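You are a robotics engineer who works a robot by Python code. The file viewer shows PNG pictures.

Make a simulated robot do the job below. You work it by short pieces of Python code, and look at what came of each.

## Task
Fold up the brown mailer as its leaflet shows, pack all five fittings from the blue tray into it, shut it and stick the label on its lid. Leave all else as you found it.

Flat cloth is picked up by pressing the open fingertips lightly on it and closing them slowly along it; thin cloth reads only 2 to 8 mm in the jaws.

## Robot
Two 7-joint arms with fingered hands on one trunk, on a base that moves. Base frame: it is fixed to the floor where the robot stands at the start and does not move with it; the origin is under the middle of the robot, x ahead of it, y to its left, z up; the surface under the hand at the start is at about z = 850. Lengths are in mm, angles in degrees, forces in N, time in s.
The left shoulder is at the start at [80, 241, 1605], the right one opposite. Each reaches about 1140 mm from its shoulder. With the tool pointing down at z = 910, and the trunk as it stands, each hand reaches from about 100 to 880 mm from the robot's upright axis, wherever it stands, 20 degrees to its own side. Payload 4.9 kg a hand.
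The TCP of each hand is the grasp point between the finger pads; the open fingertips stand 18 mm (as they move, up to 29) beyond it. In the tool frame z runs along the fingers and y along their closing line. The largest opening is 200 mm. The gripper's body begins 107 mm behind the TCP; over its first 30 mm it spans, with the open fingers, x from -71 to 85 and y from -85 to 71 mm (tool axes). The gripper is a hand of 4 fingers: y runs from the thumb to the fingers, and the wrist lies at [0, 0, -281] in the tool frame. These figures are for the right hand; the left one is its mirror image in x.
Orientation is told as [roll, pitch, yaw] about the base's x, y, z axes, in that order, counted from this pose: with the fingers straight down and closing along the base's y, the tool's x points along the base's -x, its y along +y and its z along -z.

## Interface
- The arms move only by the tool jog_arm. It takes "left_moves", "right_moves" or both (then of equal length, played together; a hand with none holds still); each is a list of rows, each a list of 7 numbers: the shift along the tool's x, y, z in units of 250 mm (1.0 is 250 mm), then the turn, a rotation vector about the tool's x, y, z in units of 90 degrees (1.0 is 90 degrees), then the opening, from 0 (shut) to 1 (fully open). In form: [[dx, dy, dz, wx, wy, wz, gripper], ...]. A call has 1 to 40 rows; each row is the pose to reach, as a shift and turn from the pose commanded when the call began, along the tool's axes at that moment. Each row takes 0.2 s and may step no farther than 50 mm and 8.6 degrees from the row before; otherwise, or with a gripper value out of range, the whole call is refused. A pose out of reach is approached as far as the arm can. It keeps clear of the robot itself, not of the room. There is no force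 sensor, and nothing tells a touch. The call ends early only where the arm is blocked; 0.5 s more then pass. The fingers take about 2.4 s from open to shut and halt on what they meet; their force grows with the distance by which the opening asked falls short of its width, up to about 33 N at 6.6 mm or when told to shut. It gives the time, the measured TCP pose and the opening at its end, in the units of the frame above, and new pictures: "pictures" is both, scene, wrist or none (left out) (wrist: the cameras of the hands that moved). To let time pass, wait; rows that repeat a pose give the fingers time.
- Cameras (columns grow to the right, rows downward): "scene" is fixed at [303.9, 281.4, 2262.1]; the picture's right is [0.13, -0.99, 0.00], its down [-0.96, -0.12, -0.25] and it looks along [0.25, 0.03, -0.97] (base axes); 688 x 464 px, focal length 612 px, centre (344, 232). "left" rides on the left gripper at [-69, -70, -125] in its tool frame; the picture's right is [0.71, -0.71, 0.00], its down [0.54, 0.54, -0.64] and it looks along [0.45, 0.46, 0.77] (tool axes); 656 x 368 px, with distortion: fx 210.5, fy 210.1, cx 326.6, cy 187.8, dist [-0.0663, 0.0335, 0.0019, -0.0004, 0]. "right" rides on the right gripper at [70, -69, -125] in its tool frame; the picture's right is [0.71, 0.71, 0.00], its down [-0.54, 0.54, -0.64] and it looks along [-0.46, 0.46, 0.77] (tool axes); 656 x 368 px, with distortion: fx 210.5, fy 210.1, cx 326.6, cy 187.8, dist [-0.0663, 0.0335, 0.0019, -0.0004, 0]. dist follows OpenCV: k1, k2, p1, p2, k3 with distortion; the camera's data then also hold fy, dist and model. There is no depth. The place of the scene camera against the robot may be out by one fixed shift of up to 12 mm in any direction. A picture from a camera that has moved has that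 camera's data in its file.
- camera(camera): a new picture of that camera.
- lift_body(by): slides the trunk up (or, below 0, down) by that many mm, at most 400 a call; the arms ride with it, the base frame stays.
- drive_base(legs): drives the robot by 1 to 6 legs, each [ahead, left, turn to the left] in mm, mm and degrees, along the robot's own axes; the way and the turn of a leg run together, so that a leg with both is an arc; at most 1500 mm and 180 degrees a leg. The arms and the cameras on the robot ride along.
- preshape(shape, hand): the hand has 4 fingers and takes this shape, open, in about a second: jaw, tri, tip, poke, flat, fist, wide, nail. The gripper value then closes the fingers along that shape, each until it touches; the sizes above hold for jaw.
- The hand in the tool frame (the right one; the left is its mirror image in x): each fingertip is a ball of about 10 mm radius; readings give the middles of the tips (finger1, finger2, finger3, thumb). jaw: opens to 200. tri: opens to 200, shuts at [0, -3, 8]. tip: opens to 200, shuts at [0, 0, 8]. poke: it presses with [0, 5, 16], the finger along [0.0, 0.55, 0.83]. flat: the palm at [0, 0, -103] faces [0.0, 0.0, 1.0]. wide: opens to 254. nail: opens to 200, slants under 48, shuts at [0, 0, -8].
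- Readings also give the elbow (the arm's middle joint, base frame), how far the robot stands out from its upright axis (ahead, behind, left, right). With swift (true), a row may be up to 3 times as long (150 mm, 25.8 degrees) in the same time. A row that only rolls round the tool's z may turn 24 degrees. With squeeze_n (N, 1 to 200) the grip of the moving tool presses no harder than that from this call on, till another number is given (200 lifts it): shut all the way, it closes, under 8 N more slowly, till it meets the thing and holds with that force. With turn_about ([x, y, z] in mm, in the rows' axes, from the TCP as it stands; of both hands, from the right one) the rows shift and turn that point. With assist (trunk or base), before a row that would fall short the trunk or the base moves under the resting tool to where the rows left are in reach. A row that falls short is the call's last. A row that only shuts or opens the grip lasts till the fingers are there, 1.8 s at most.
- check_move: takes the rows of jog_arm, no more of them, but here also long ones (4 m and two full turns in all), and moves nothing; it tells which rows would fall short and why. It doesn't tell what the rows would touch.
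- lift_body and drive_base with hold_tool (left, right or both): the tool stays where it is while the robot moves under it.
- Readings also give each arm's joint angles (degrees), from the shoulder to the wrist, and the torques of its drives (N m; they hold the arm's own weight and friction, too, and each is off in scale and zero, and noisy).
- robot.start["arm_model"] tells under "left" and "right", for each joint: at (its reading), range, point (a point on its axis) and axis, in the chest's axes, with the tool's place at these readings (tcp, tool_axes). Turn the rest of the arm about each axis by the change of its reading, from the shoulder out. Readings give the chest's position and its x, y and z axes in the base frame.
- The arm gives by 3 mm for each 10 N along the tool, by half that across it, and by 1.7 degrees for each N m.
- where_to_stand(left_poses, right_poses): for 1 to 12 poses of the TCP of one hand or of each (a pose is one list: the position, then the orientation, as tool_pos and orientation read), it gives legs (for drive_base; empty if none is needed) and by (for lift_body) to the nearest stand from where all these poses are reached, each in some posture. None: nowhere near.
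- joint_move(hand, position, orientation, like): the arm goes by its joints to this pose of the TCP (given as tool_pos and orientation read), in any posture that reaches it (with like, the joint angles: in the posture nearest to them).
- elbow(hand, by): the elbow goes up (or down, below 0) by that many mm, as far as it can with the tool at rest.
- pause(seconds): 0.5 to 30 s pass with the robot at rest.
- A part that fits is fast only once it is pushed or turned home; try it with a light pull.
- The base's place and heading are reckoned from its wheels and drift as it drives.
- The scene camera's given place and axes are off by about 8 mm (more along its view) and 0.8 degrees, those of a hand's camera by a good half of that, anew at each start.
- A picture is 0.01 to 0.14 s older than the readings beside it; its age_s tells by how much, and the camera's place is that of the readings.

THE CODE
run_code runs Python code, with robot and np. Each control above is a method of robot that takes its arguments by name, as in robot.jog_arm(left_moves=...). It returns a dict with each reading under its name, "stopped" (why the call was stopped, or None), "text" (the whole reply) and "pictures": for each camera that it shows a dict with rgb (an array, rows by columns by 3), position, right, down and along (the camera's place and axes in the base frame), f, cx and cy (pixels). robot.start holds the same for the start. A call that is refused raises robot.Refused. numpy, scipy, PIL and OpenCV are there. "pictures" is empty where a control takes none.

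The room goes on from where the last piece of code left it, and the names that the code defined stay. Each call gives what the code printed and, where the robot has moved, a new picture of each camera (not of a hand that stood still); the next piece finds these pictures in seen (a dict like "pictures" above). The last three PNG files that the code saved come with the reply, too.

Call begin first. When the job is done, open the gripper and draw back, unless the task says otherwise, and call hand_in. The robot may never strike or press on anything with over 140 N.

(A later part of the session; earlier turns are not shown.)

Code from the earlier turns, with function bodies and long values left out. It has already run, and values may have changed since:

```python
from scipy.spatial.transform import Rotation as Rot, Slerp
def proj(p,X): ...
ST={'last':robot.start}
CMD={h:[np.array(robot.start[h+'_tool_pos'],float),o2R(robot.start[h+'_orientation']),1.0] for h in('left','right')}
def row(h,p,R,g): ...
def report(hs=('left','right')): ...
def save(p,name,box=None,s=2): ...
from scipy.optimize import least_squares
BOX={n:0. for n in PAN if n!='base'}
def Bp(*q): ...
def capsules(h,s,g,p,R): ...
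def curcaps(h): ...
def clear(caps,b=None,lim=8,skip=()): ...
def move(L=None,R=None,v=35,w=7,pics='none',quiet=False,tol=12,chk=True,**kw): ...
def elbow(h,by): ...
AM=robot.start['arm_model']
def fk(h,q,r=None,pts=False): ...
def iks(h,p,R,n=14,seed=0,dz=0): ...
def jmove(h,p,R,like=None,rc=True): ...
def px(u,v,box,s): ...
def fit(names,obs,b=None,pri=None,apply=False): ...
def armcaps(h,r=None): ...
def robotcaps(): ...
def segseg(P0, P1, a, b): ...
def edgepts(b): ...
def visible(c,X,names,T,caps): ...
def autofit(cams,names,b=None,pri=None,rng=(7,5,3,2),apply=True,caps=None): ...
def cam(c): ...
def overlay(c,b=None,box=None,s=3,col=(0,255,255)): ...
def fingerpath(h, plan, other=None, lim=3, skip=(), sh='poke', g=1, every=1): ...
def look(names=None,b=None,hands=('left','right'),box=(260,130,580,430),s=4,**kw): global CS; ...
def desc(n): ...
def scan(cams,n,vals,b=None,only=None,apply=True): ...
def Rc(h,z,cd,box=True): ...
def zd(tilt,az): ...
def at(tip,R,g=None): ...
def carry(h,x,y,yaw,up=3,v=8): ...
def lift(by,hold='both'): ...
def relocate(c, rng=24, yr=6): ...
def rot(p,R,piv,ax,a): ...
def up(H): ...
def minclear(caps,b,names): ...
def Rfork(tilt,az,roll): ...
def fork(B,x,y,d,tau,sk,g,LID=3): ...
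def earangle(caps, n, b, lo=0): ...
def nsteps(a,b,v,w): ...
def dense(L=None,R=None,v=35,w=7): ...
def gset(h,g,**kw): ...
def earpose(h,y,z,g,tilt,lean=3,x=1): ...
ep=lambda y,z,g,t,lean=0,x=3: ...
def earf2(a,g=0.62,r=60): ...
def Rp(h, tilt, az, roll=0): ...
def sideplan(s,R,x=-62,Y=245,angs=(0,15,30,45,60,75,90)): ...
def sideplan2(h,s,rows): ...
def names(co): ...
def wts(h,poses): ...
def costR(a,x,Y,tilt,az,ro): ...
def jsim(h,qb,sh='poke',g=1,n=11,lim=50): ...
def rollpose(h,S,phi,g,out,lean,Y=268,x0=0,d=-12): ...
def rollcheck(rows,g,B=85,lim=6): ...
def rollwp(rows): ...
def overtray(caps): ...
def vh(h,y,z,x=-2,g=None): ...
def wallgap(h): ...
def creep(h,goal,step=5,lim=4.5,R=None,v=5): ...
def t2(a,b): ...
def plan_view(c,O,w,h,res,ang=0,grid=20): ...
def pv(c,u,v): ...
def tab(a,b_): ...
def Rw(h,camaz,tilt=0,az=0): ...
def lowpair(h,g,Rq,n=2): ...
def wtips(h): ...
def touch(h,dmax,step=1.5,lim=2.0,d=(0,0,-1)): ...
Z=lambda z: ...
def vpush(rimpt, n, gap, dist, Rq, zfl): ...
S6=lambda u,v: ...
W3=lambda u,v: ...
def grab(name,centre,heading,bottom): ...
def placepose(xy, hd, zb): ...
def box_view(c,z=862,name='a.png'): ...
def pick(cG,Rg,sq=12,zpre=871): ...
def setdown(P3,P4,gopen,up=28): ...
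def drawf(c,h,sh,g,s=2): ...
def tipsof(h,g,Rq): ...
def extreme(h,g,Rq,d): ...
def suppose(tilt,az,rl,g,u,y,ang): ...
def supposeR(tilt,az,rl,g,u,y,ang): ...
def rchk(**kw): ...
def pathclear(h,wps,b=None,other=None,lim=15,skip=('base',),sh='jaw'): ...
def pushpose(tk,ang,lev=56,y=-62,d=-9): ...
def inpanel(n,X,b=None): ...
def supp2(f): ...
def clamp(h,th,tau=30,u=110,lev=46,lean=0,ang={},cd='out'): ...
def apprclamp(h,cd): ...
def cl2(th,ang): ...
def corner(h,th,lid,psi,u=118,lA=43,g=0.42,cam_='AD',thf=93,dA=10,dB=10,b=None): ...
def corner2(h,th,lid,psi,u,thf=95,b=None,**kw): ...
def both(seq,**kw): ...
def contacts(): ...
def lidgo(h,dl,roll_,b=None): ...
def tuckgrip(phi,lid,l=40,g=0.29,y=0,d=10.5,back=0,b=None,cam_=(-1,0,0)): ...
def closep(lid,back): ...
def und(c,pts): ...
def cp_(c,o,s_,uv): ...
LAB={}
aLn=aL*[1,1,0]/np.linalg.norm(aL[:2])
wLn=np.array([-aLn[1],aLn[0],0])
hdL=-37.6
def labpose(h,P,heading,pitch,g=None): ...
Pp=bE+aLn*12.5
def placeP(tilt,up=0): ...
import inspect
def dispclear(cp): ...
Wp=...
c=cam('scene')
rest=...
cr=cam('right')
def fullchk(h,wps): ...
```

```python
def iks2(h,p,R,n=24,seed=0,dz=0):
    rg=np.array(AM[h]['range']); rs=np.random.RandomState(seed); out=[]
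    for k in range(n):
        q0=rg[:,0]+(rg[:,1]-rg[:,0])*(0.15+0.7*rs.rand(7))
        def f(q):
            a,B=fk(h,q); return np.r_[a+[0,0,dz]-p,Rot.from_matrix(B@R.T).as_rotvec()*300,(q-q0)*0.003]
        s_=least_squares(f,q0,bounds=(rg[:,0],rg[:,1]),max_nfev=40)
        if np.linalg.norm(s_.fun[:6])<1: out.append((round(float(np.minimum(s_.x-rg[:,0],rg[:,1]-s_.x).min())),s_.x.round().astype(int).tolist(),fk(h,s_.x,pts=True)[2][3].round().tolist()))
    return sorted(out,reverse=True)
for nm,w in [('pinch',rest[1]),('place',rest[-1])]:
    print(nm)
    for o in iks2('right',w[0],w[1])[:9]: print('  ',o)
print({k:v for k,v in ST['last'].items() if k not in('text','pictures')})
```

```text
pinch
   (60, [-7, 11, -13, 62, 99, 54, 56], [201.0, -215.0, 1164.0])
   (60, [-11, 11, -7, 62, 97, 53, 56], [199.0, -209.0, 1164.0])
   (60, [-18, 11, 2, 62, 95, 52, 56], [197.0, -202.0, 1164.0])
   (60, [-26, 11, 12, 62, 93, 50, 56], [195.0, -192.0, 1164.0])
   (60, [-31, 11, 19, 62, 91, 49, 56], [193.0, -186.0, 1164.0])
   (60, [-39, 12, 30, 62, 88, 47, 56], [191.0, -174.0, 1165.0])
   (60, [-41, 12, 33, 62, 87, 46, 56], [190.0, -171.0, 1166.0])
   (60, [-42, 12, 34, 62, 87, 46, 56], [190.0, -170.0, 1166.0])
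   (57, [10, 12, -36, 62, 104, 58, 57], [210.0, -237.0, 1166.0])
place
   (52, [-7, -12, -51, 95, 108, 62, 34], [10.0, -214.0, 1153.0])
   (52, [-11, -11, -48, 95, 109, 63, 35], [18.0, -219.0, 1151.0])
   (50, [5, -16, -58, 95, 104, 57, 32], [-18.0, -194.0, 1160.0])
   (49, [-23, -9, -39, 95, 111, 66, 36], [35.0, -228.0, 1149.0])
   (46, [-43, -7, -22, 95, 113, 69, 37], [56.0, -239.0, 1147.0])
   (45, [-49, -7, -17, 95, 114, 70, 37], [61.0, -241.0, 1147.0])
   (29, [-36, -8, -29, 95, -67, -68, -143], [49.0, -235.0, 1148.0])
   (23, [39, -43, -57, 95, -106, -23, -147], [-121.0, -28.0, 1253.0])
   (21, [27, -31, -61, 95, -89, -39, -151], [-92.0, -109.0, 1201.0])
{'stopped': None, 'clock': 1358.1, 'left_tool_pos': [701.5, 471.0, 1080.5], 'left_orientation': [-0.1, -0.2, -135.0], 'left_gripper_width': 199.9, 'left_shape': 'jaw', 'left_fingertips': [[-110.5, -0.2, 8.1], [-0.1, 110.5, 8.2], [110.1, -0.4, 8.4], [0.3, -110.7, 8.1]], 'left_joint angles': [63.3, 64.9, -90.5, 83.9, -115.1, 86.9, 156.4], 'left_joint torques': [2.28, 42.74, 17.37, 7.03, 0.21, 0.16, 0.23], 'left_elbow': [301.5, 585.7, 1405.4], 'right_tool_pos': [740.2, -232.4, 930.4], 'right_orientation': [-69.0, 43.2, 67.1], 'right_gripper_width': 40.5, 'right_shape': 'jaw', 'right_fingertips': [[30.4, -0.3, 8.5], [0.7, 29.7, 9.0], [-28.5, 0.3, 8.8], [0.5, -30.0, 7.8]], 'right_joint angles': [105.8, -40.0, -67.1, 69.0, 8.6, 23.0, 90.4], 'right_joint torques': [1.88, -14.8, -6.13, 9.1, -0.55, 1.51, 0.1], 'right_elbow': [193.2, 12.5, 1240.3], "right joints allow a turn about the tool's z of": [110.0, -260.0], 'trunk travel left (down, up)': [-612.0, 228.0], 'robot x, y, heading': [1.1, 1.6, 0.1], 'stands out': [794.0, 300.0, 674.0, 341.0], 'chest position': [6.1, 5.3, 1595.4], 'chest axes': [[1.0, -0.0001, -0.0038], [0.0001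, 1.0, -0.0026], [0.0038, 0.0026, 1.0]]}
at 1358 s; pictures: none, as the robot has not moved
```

```python
def lp(P,heading,pitch,off,g=None,h='right'):
    R_=Rot.from_euler('z',heading,degrees=True).as_matrix()@Rot.from_euler('y',pitch,degrees=True).as_matrix()@Rc(h,zd(90,off),[0,0,1],box=False)
    return at(P,R_,g)
print(np.abs(lp(Pp,hdL,15,0)[1]-labpose('right',Pp,hdL,15)[1]).max())
for off in (0,20,30,40):
    w1=lp(Pp,hdL,15,off); w2=lp(placeP(22),BOX['yaw'],25,off)
    print(off,'pinch',dispclear(capsules('right','jaw',0.15,w1[0],w1[1])),dispclear(capsules('right','jaw',0.0,w1[0],w1[1])),'place',clear(capsules('right','jaw',0,w2[0],w2[1]),BOX,25,('base',)))
up1=[labpose('right',Pp-aLn*70+Z(90),hdL,25),labpose('right',Pp-aLn*70+Z(220),hdL,25)]
print(rchk(R=up1))
```

```text
1.1102230246251565e-16
0 pinch ((np.float64(7.1), 'f2tip'), (np.float64(885.1), 'f2a')) ((np.float64(2.2), 'thtip'), (np.float64(891.3), 'palm')) place {'f2b/F': 20.8, 'f3b/F': 20.9, 'f2b/LID': 19.9, 'f2tip/LID': 19.9, 'f3b/LID': 19.9, 'f3tip/LID': 19.9, 'f2b/TUCK': 20.8, 'f2tip/TUCK': 23.8, 'f3b/TUCK': 20.8, 'f3tip/TUCK': 23.8}
20 pinch ((np.float64(1.2), 'f2tip'), (np.float64(880.5), 'f2a')) ((np.float64(-0.1), 'f1tip'), (np.float64(889.2), 'palm')) place {'f2a/F': 14.8, 'f2b/F': 15.7, 'f3b/F': 23.5, 'f2a/LID': 16.1, 'f2b/LID': 16.0, 'f2tip/LID': 16.6, 'f3b/LID': 22.3, 'f3tip/LID': 22.3, 'f2a/TUCK': 16.1, 'f2b/TUCK': 16.0, 'f2tip/TUCK': 24.8, 'f3b/TUCK': 23.1, 'f3tip/TUCK': 24.1}
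30 pinch ((np.float64(-1.5), 'f2tip'), (np.float64(877.7), 'f2a')) ((np.float64(-1.1), 'f1tip'), (np.float64(886.6), 'palm')) place {'f2a/F': 11.1, 'f2b/F': 12.1, 'f3b/F': 23.9, 'f2a/LID': 10.8, 'f2b/LID': 11.8, 'f2tip/LID': 14.7, 'f3b/LID': 23.1, 'f3tip/LID': 23.1, 'f2a/TUCK': 10.8, 'f2b/TUCK': 11.8, 'f3b/TUCK': 23.7, 'f3tip/TUCK': 24.3}
40 pinch ((np.float64(-3.9), 'f2tip'), (np.float64(874.7), 'f2a')) ((np.float64(-2.1), 'f1tip'), (np.float64(883.2), 'palm')) place {'f2a/F': 9.5, 'f2b/F': 11.7, 'f3b/F': 24.2, 'f2a/LID': 6.5, 'f2b/LID': 7.5, 'f2tip/LID': 12.9, 'f3b/LID': 23.6, 'f3tip/LID': 23.6, 'f2a/TUCK': 8.2, 'f2b/TUCK': 9.4, 'f3b/TUCK': 24.1, 'f3tip/TUCK': 24.5, 'f2a/eFR': 23.6, 'f2a/SR': 22.6, 'f2a/TR': 19.8, 'f2a/IR': 19.8, 'f2a/WR': 22.7}
every row is in reach
at 1358 s; pictures: scene
```

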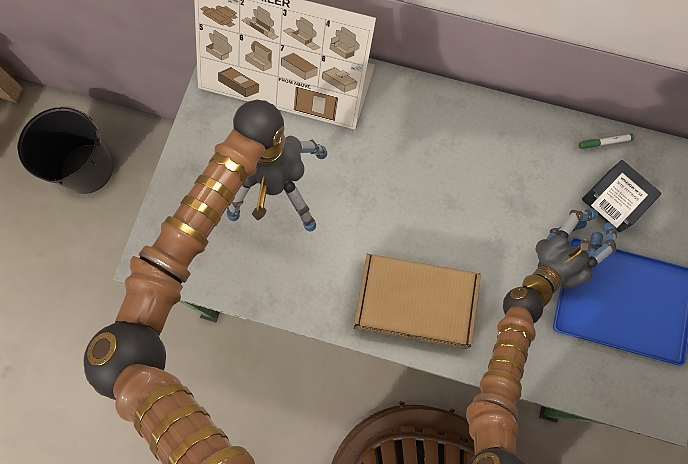

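```python
move(R=up1)
ph=labpose('right',Pp-aLn*70+Z(220),hdL,25)
sol=iks2('right',ph[0],ph[1],n=16)
for o in sol[:8]: print(o)
```

```text
right pos [ 724.5 -219.3 1148.7] o [-56.6  39.9  75.4] err [ 1.7 -0.6  0.1] [-0.   0.   0.1] w 40.5 q [100, -66, -64, 108, -54, -10, 131] t 1360.8
(38, [-13, 5, -9, 107, 126, 75, 12], [152.0, -215.0, 1152.0])
(38, [-15, 5, -7, 107, 126, 75, 11], [152.0, -214.0, 1152.0])
(38, [-21, 5, -1, 107, 126, 74, 11], [151.0, -211.0, 1152.0])
(38, [-23, 5, 1, 107, 126, 74, 11], [150.0, -209.0, 1152.0])
(38, [-24, 5, 3, 107, 126, 74, 11], [150.0, -209.0, 1152.0])
(20, [-87, 48, 105, 107, 110, 29, -18], [135.0, 86.0, 1288.0])
(12, [95, -54, -72, 107, 111, 22, -24], [150.0, 113.0, 1323.0])
(5, [14, 6, -38, 107, -52, -77, -167], [160.0, -232.0, 1153.0])
at 1361 s; pictures: scene, right
```

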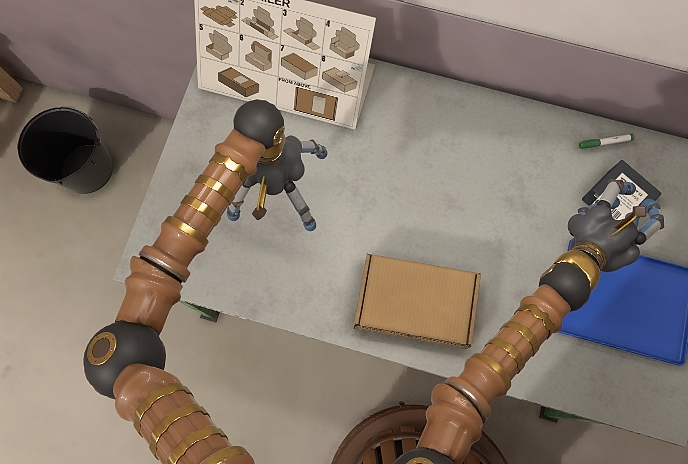

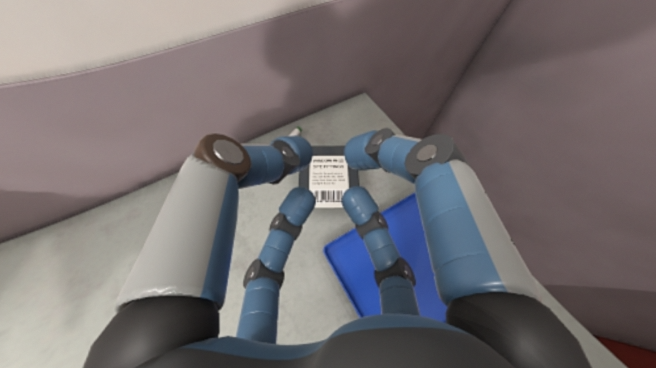

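```python
try:
    jmove('right',ph[0],ph[1],like=[-13,5,-9,107,126,75,12])
except robot.Refused as e: print('refused',e)
for off in (0,15,25):
    path=[lp(Pp-aLn*70+Z(80),hdL,22,off,.2),lp(Pp-aLn*40+Z(2),hdL,15,off,.2),lp(Pp,hdL,15,off,.2),lp(Pp-aLn*30+Z(110),hdL,20,off,.2),lp(placeP(22,70),BOX['yaw'],25,off,.2),lp(placeP(22),BOX['yaw'],25,off,.2)]
    print(off,rchk(R=path))
```

```text
right pos [ 722.5 -219.5 1149.2] o [-56.8  40.1  75.2] err [-0.3 -0.8  0.6] [-0.3 -0.1  0. ] w 40.5 q [-10, 4, -13, 108, 126, 75, 12] t 1368.1
0 every row is in reach
15 every row is in reach
25 every row is in reach
at 1368 s; pictures: scene
```

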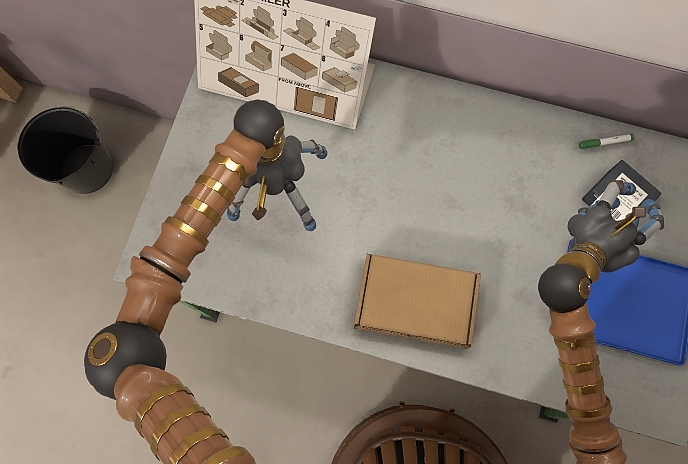

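```python
move(R=[lp(Pp-aLn*70+Z(80),hdL,22,0,.2),lp(Pp-aLn*40+Z(2),hdL,15,0,.15)],v=25,w=5)
print(clear(armcaps('right'),BOX,90,()), armcaps('right')[1])
c1=cam('right')
move(R=[lp(Pp-aLn*8,hdL,15,0,.15)],v=8)
c2=cam('right'); save(c2,'rt.png',(200,40,460,280),4)
print((proj(c2,list(LAB.values()))-[200,40]).round(1)*4)
print(np.round(wtips('right'),1))
```

```text
right pos [ 746.7 -236.1  929.4] o [-69.3  43.3  67.1] err [0.5 0.6 0.1] [-0.2  0.1  0.2] w 29.1 q [-10, 6, -13, 68, 100, 57, 54] t 1371.2
{'fa/B': 83.6, 'fa/LID': 71.5, 'fa/eFR': 75.6, 'fa/eBR': 70.1, 'fa/SR': 61.9, 'fa/TR': 61.9, 'fa/IR': 67.6, 'fa/WR': 71.5} ('fa', array([ 167.51793877, -215.90388691, 1154.73655637]), array([ 527.03365141,  -72.51531402, 1005.37257218]), 52)
right pos [ 771.8 -256.7  926.1] o [-69.3  43.3  67.1] err [ 0.2 -0.5 -1.2] [-0.2  0.1  0.2] w 29.8 q [-8, 9, -12, 65, 99, 54, 55] t 1372.7
[[707.2 570.4]
 [311.6 572. ]
 [366.4 237.2]
 [646.8 237.2]]
[[ 771.5 -277.2  940.5]
 [ 763.4 -272.9  906.7]
 [ 783.8 -245.9  907.5]
 [ 792.2 -249.6  940.9]]
at 1373 s; pictures: scene, right, rt.png
```

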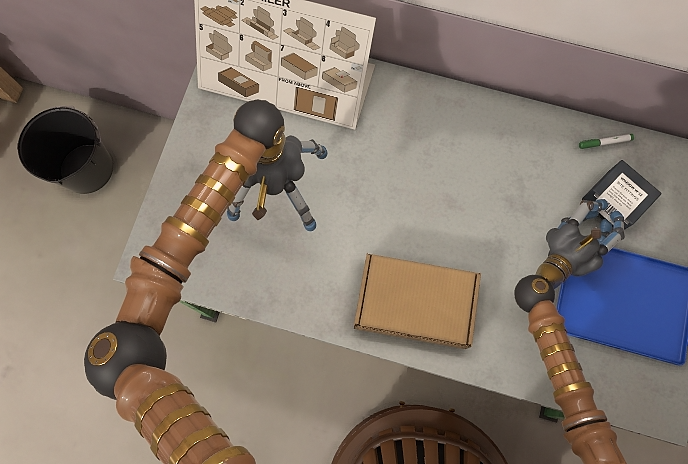

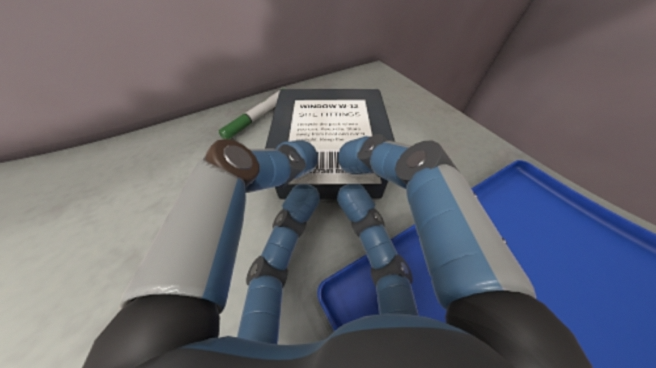

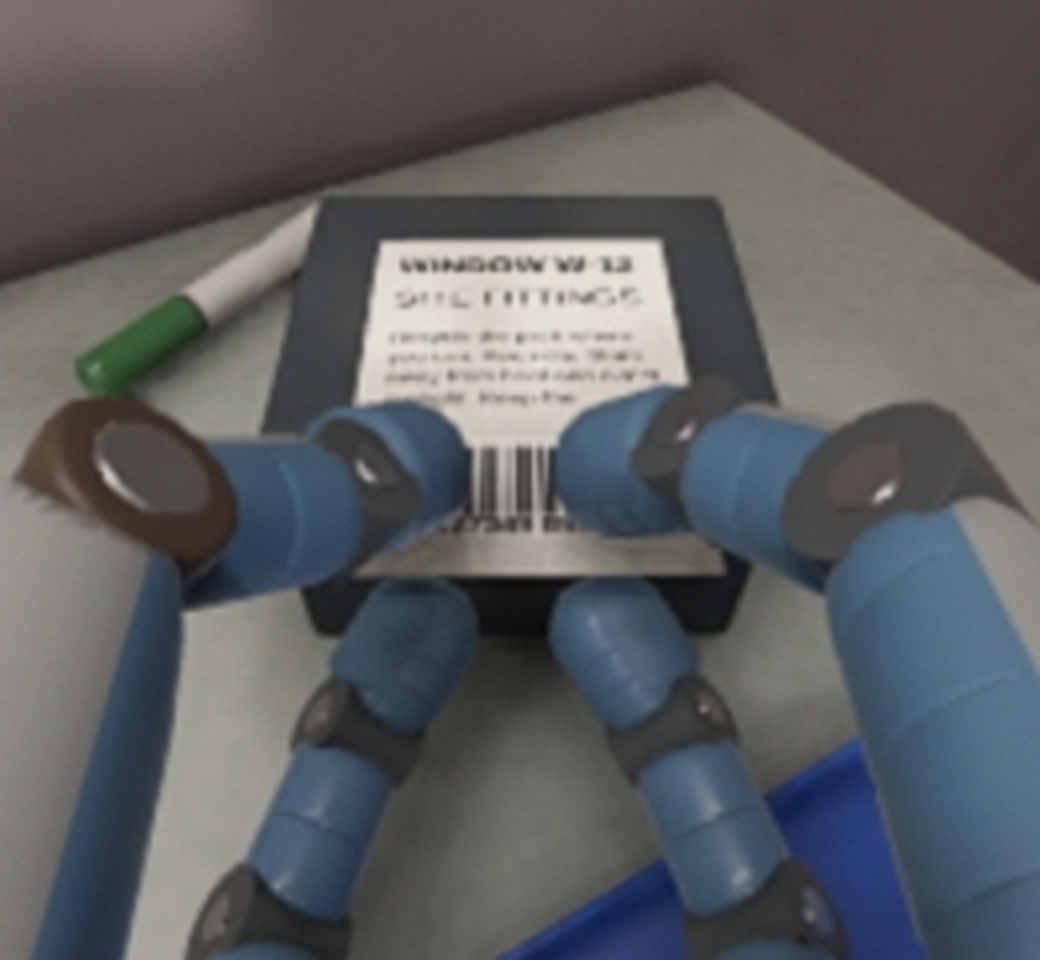

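```python
Pq=Pp-wLn*1.5+Z(1.5)
move(R=[lp(Pq,hdL,15,0,.15)],v=4)
gset('right',0.08,squeeze_n=20); gset('right',0,squeeze_n=20); gset('right',0,squeeze_n=20); report(['right'])
c3=cam('right'); save(c3,'rt.png',(200,40,460,280),4)
print(np.round(wtips('right'),1))
```

```text
right pos [ 777.4 -262.4  929.2] o [-69.2  43.3  67.1] err [ 0.4 -0.1  0.4] [-0.2  0.1  0.2] w 29.8 q [-7, 10, -11, 64, 99, 53, 55] t 1373.6
right tips [[11, -1, 4], [-1, 11, 5], [-13, 0, 4], [0, -14, 5]]
right tips [[9, 0, 4], [0, 11, 4], [-11, -1, 4], [-1, -12, 4]]
right tips [[9, 0, 4], [0, 11, 4], [-11, -1, 4], [0, -11, 4]]
right pos [ 777.1 -262.   928.6] o [-69.7  43.5  66.8] err [ 0.1  0.3 -0.2] [-0.5 -0.1  0.2] w 18.0 q [-8, 10, -12, 64, 98, 54, 55] t 1376.4
[[ 777.4 -270.1  934.2]
 [ 774.  -268.7  920.1]
 [ 784.1 -256.8  920.1]
 [ 786.5 -259.6  935.1]]
at 1376 s; pictures: scene, right, rt.png
```

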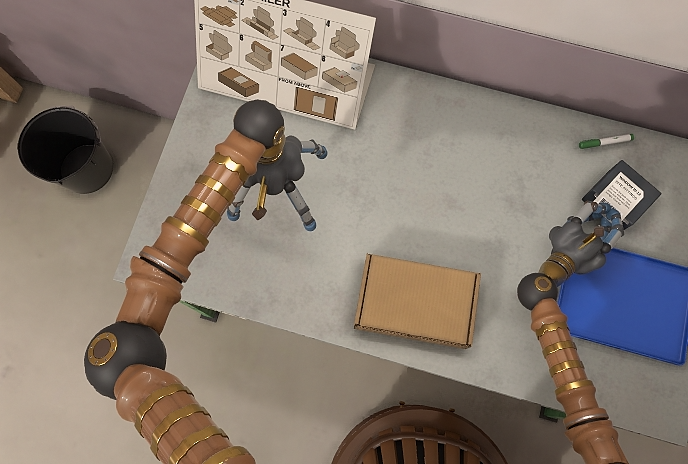

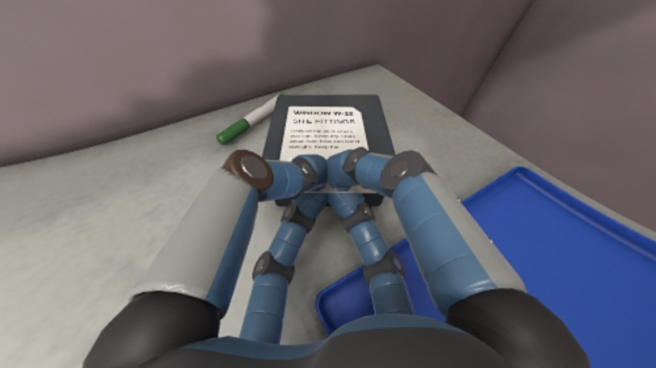

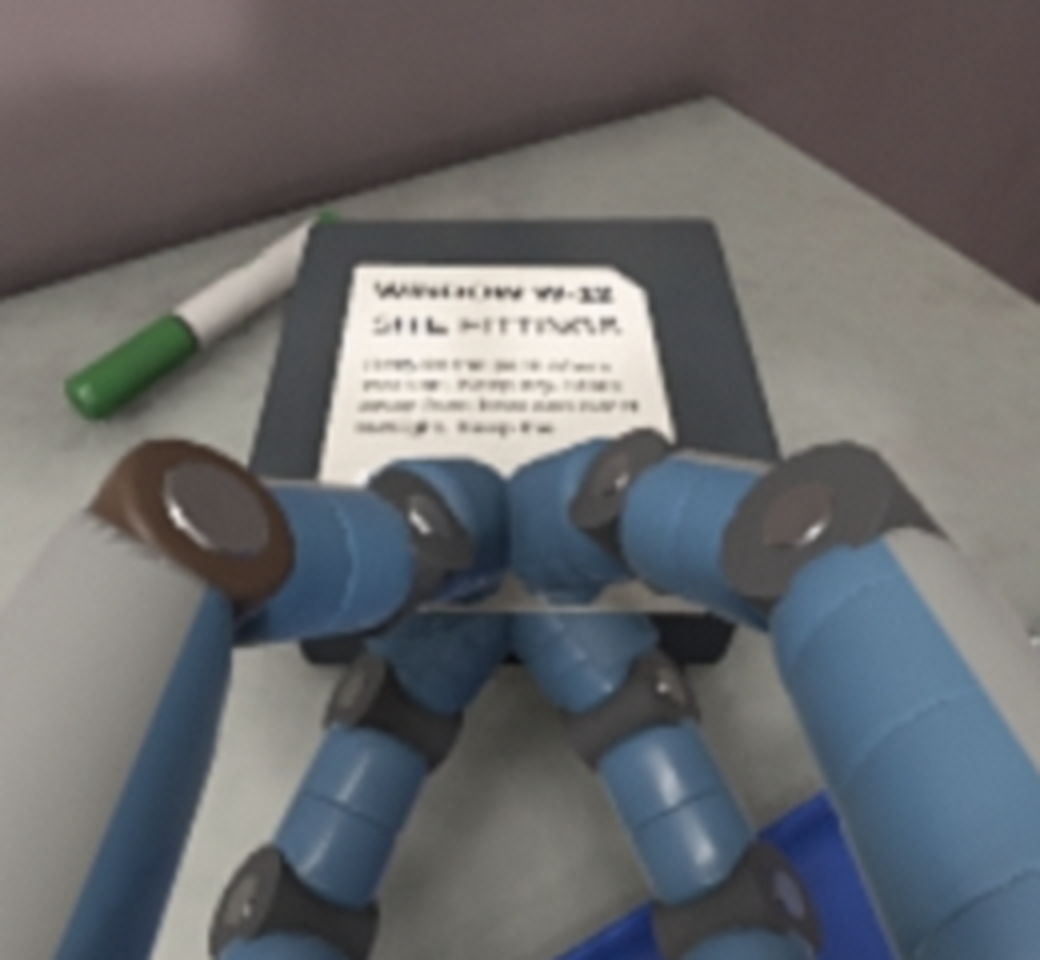

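```python
move(R=[lp(Pq+Z(6)-aLn*1,hdL,15,0,0),lp(Pq+Z(12)-aLn*2,hdL,15,0,0)],v=2)
c4=cam('right'); save(c4,'rt.png',(200,40,460,280),4)
print(np.round(wtips('right'),1)); c=cam('scene'); save(c,'sc.png',(540,120,688,280),6)
```

```text
right pos [ 775.2 -260.8  940.8] o [-69.3  43.1  67.1] err [-0.2  0.3  0. ] [-0.  -0.   0.2] w 17.5 q [-8, 9, -11, 67, 100, 54, 52] t 1378.3
[[ 775.6 -268.9  946.3]
 [ 772.6 -267.1  933.1]
 [ 781.5 -256.   932.9]
 [ 784.6 -258.5  947.3]]
at 1378 s; pictures: scene, right, rt.png, sc.png
```

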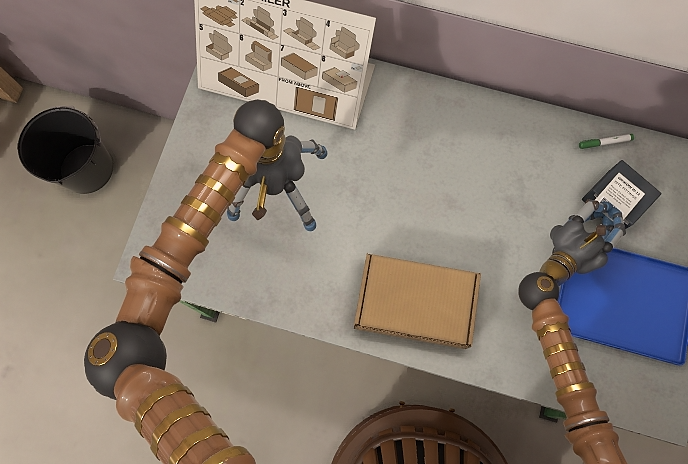

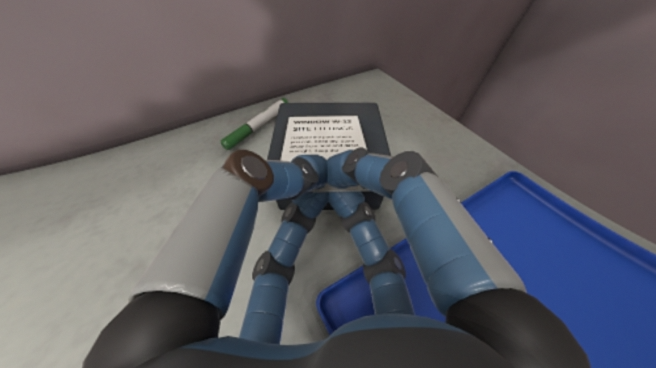

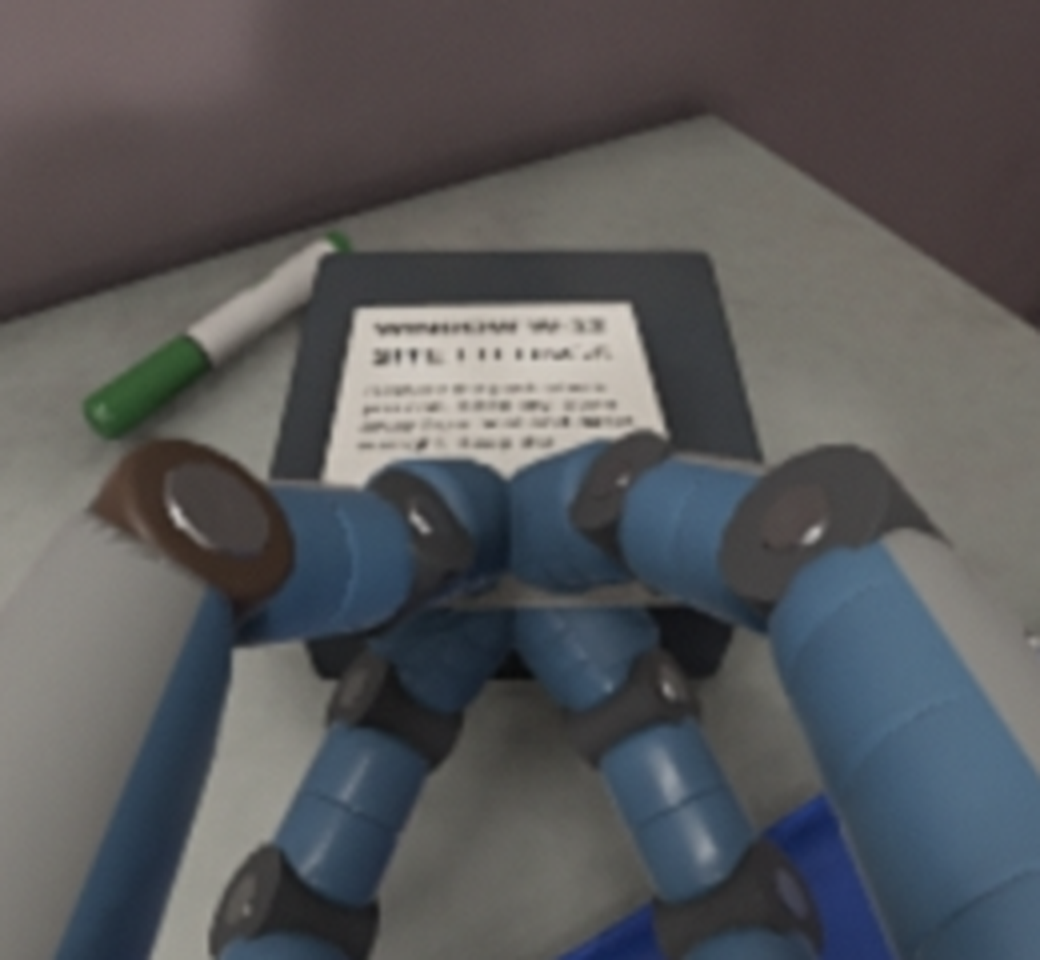

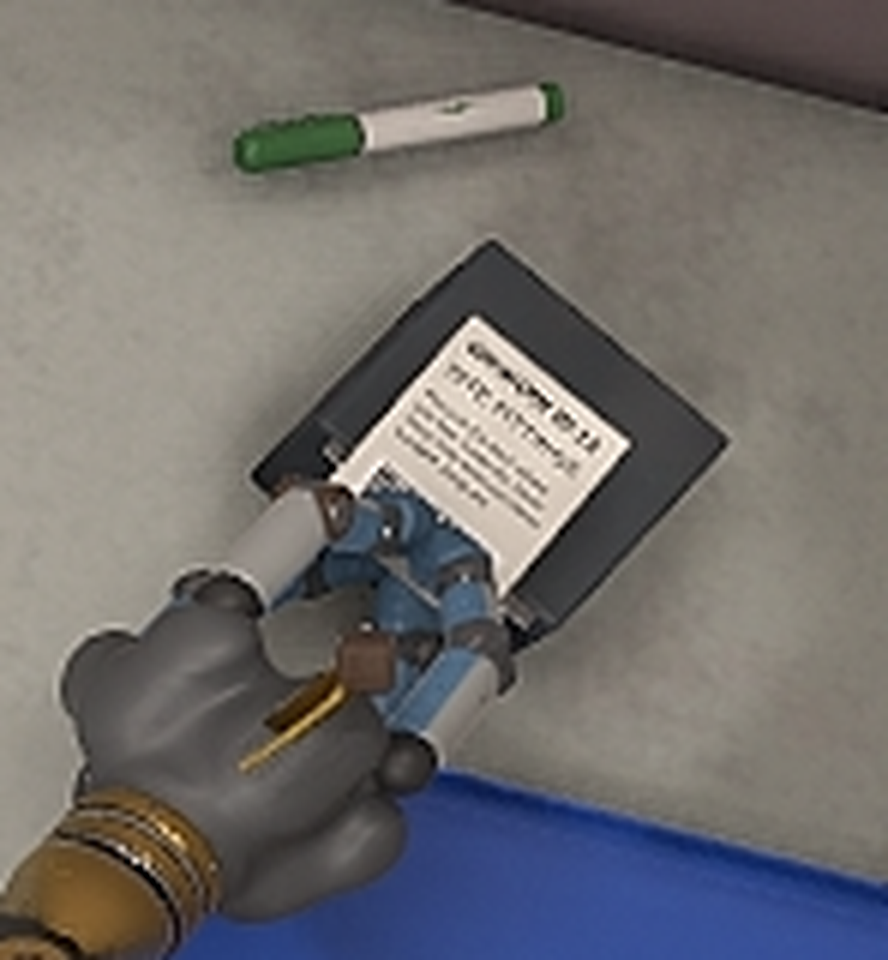

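```python
move(R=[lp(Pq+Z(30)-aLn*5,hdL,15,0,0)],v=3)
c5=cam('right'); save(c5,'rt0.png',(200,40,460,280),3)
move(R=[lp(Pq+Z(60)-aLn*10,hdL,15,0,0)],v=5)
c6=cam('right'); save(c6,'rt.png',(200,40,460,280),3)
print(np.round(wtips('right'),1)); c=cam('scene'); save(c,'sc.png',(540,120,688,280),6)
```

```text
right pos [ 773.  -259.3  958.8] o [-69.1  43.2  67.2] err [-0. -0.  0.] [-0.1  0.1  0.2] w 17.4 q [-8, 8, -11, 71, 102, 54, 49] t 1379.9
right pos [ 768.9 -256.   987.6] o [-69.1  43.2  67.2] err [-0.2  0.2 -1.2] [-0.1  0.1  0.2] w 17.4 q [-8, 6, -11, 77, 105, 55, 43] t 1381.6
[[ 768.6 -264.6  994.6]
 [ 766.3 -262.3  979.9]
 [ 775.2 -251.2  979.7]
 [ 778.3 -253.7  994.1]]
at 1382 s; pictures: scene, right, rt0.png, rt.png, sc.png
```

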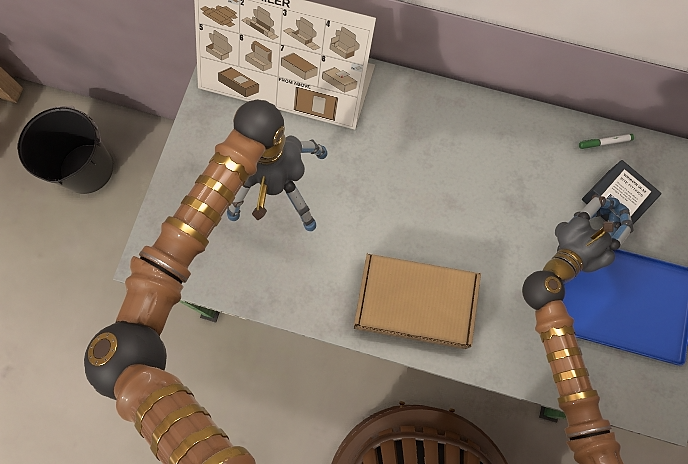

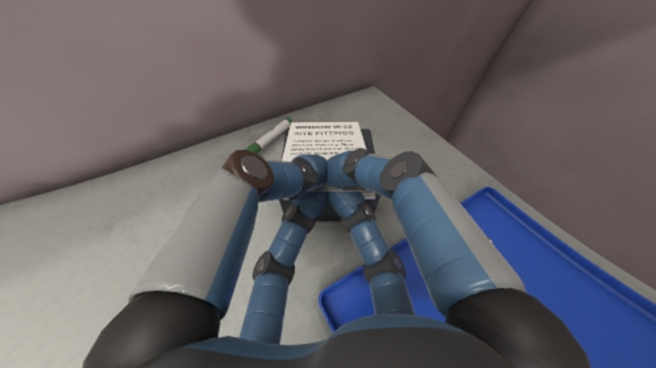

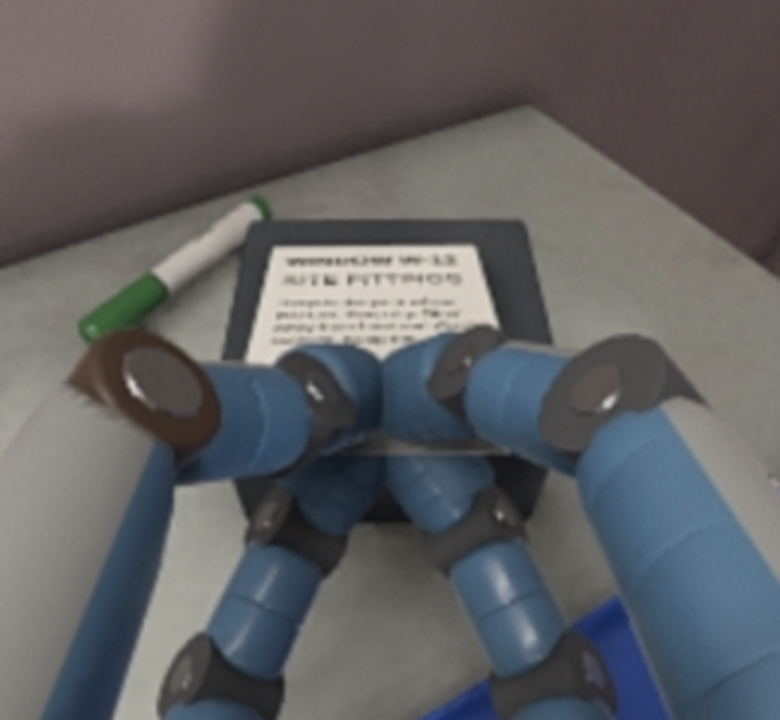

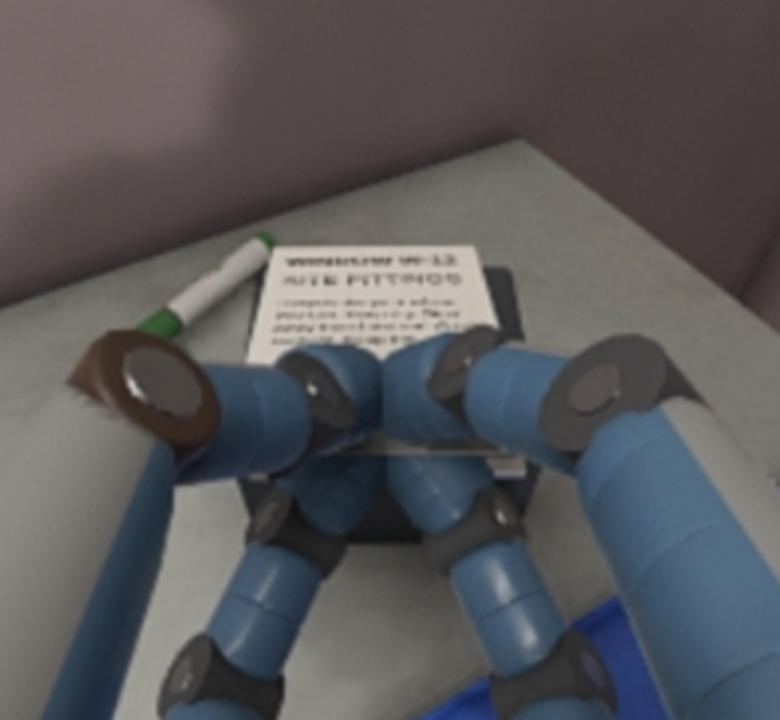

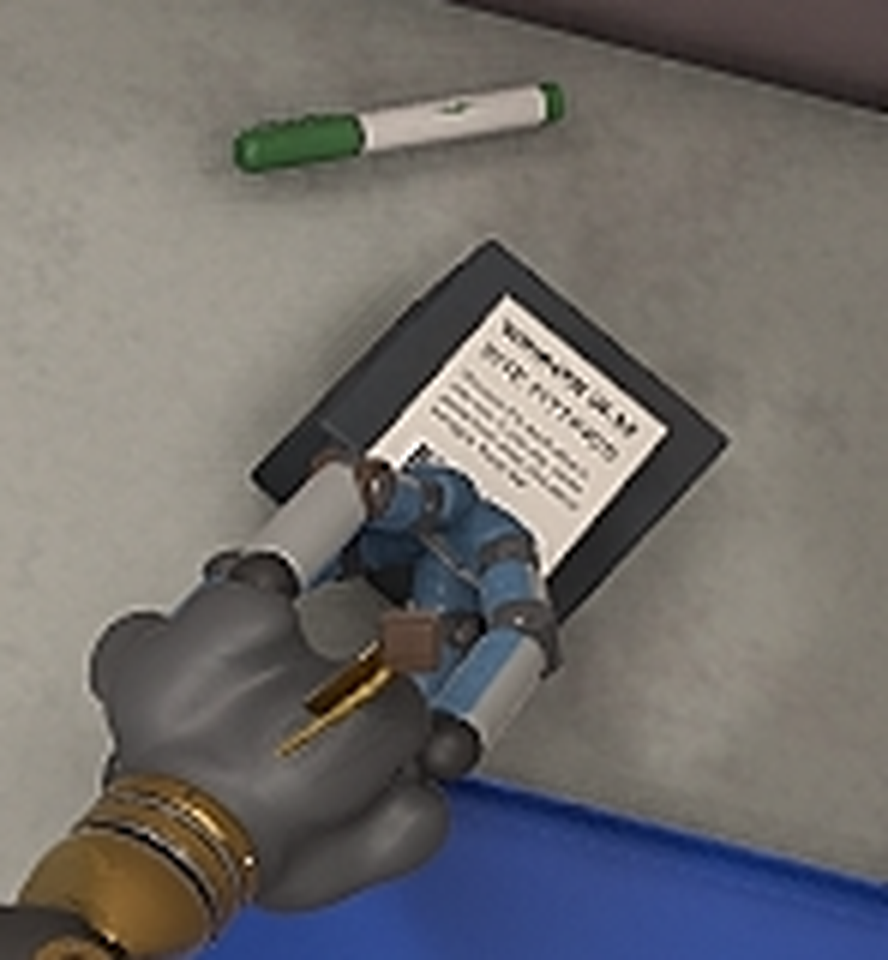

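```python
carry=[lp(Pq+Z(110)-aLn*30,hdL,18,0,0),lp(placeP(18,70),BOX['yaw'],20,0,0)]
print(rchk(R=carry), pathclear('right',carry,other=curcaps('left')))
move(R=carry,v=25,w=5)
print(clear(armcaps('right'),BOX,90,()), armcaps('right'))
Lv=[(Bp(30,215,170),Rw('left',90),1.0)]
print(rchk(L=Lv), pathclear('left',Lv,other=curcaps('right')+armcaps('right')))
cR=cam('right'); cS=cam('scene'); save(cR,'rt.png',(180,40,480,280),3); save(cS,'sc.png',(330,210,520,400),5)
```

```text
every row is in reach ({}, (267.9, 'thtip', 'f1tip'))
right pos [ 475.8  127.1 1037.2] o [-62.6  41.8 106.5] err [0.3 1.2 0.8] [-0.2  0.1 -0.1] w 17.7 q [-32, -9, -34, 102, 108, 70, 33] t 1386.6
{} [('ua', array([  77.69797297, -238.66907333, 1594.36875451]), array([  32.75494696, -240.12017694, 1147.46365331]), 68), ('fa', array([  32.75494696, -240.12017694, 1147.46365331]), array([ 206.5995994 ,  136.32254667, 1133.7266267 ]), 52)]
every row is in reach ({}, (111.1, 'f2tip', 'f3a'))
at 1387 s; pictures: scene, right, rt.png, sc.png
```

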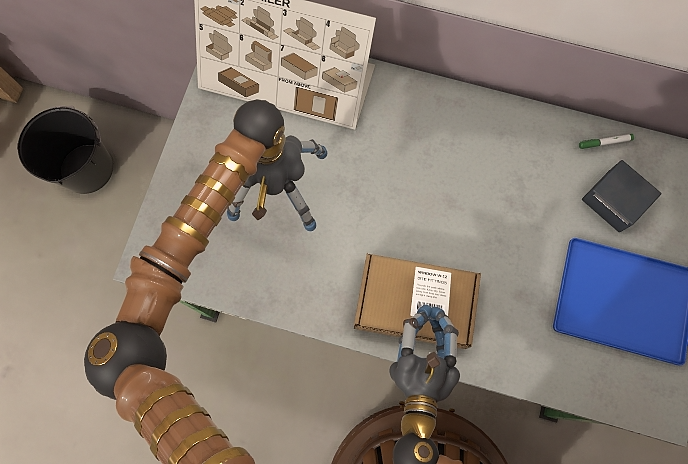

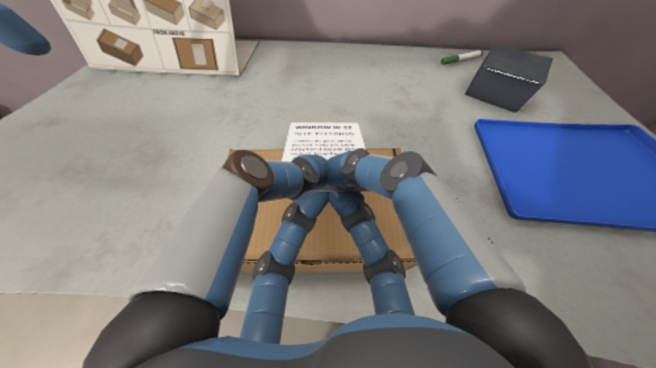

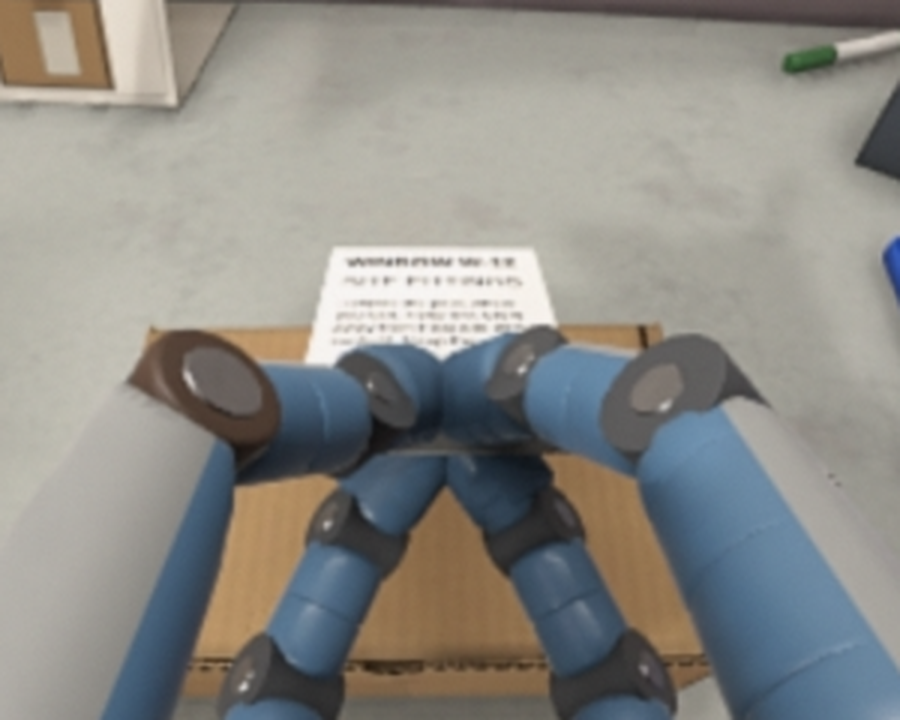

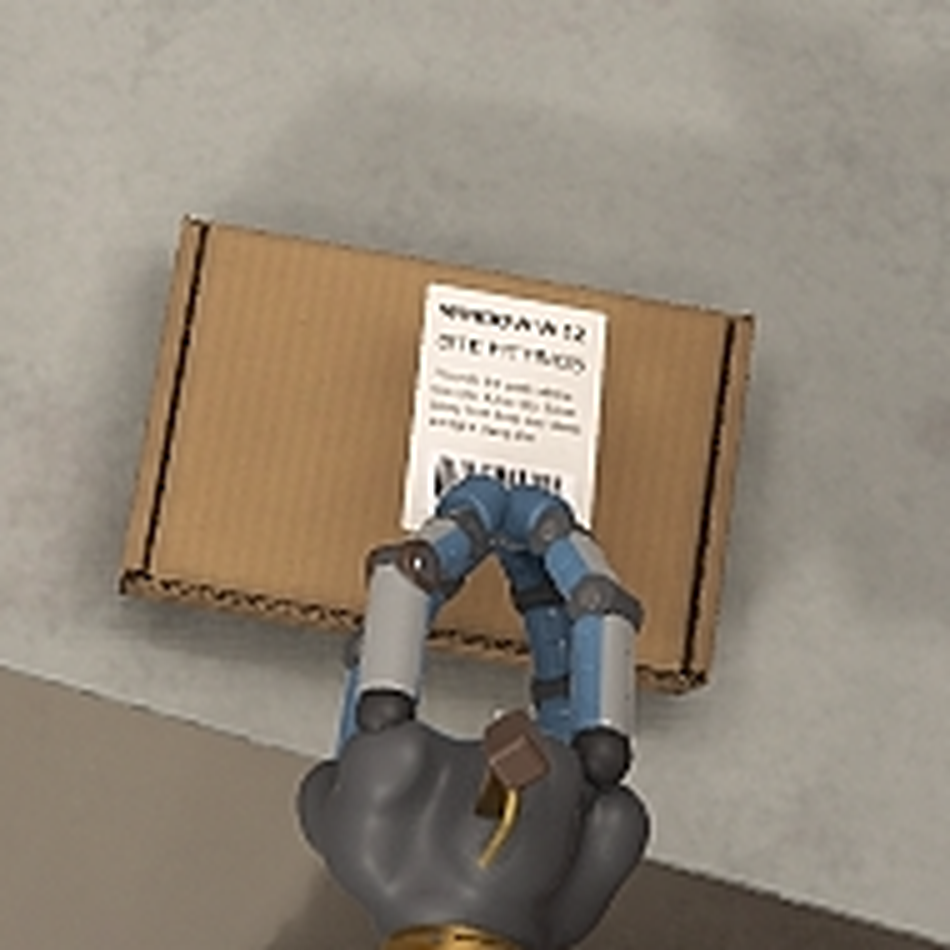

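```python
move(L=Lv,v=30)
cL=cam('left'); cS=cam('scene'); cR=cam('right')
save(cL,'lf.png',None,2); save(cS,'sc.png',(180,0,400,140),6)
```

```text
left pos [ 563.   357.  1022.3] o [1.000e-01 0.000e+00 1.348e+02] err [0.2 0.2 0.8] [-0.1  0.1 -0.2] w 199.9 q [70, 69, -113, 108, -118, 76, 91] t 1389.6
at 1390 s; pictures: scene, left, lf.png, sc.png
```

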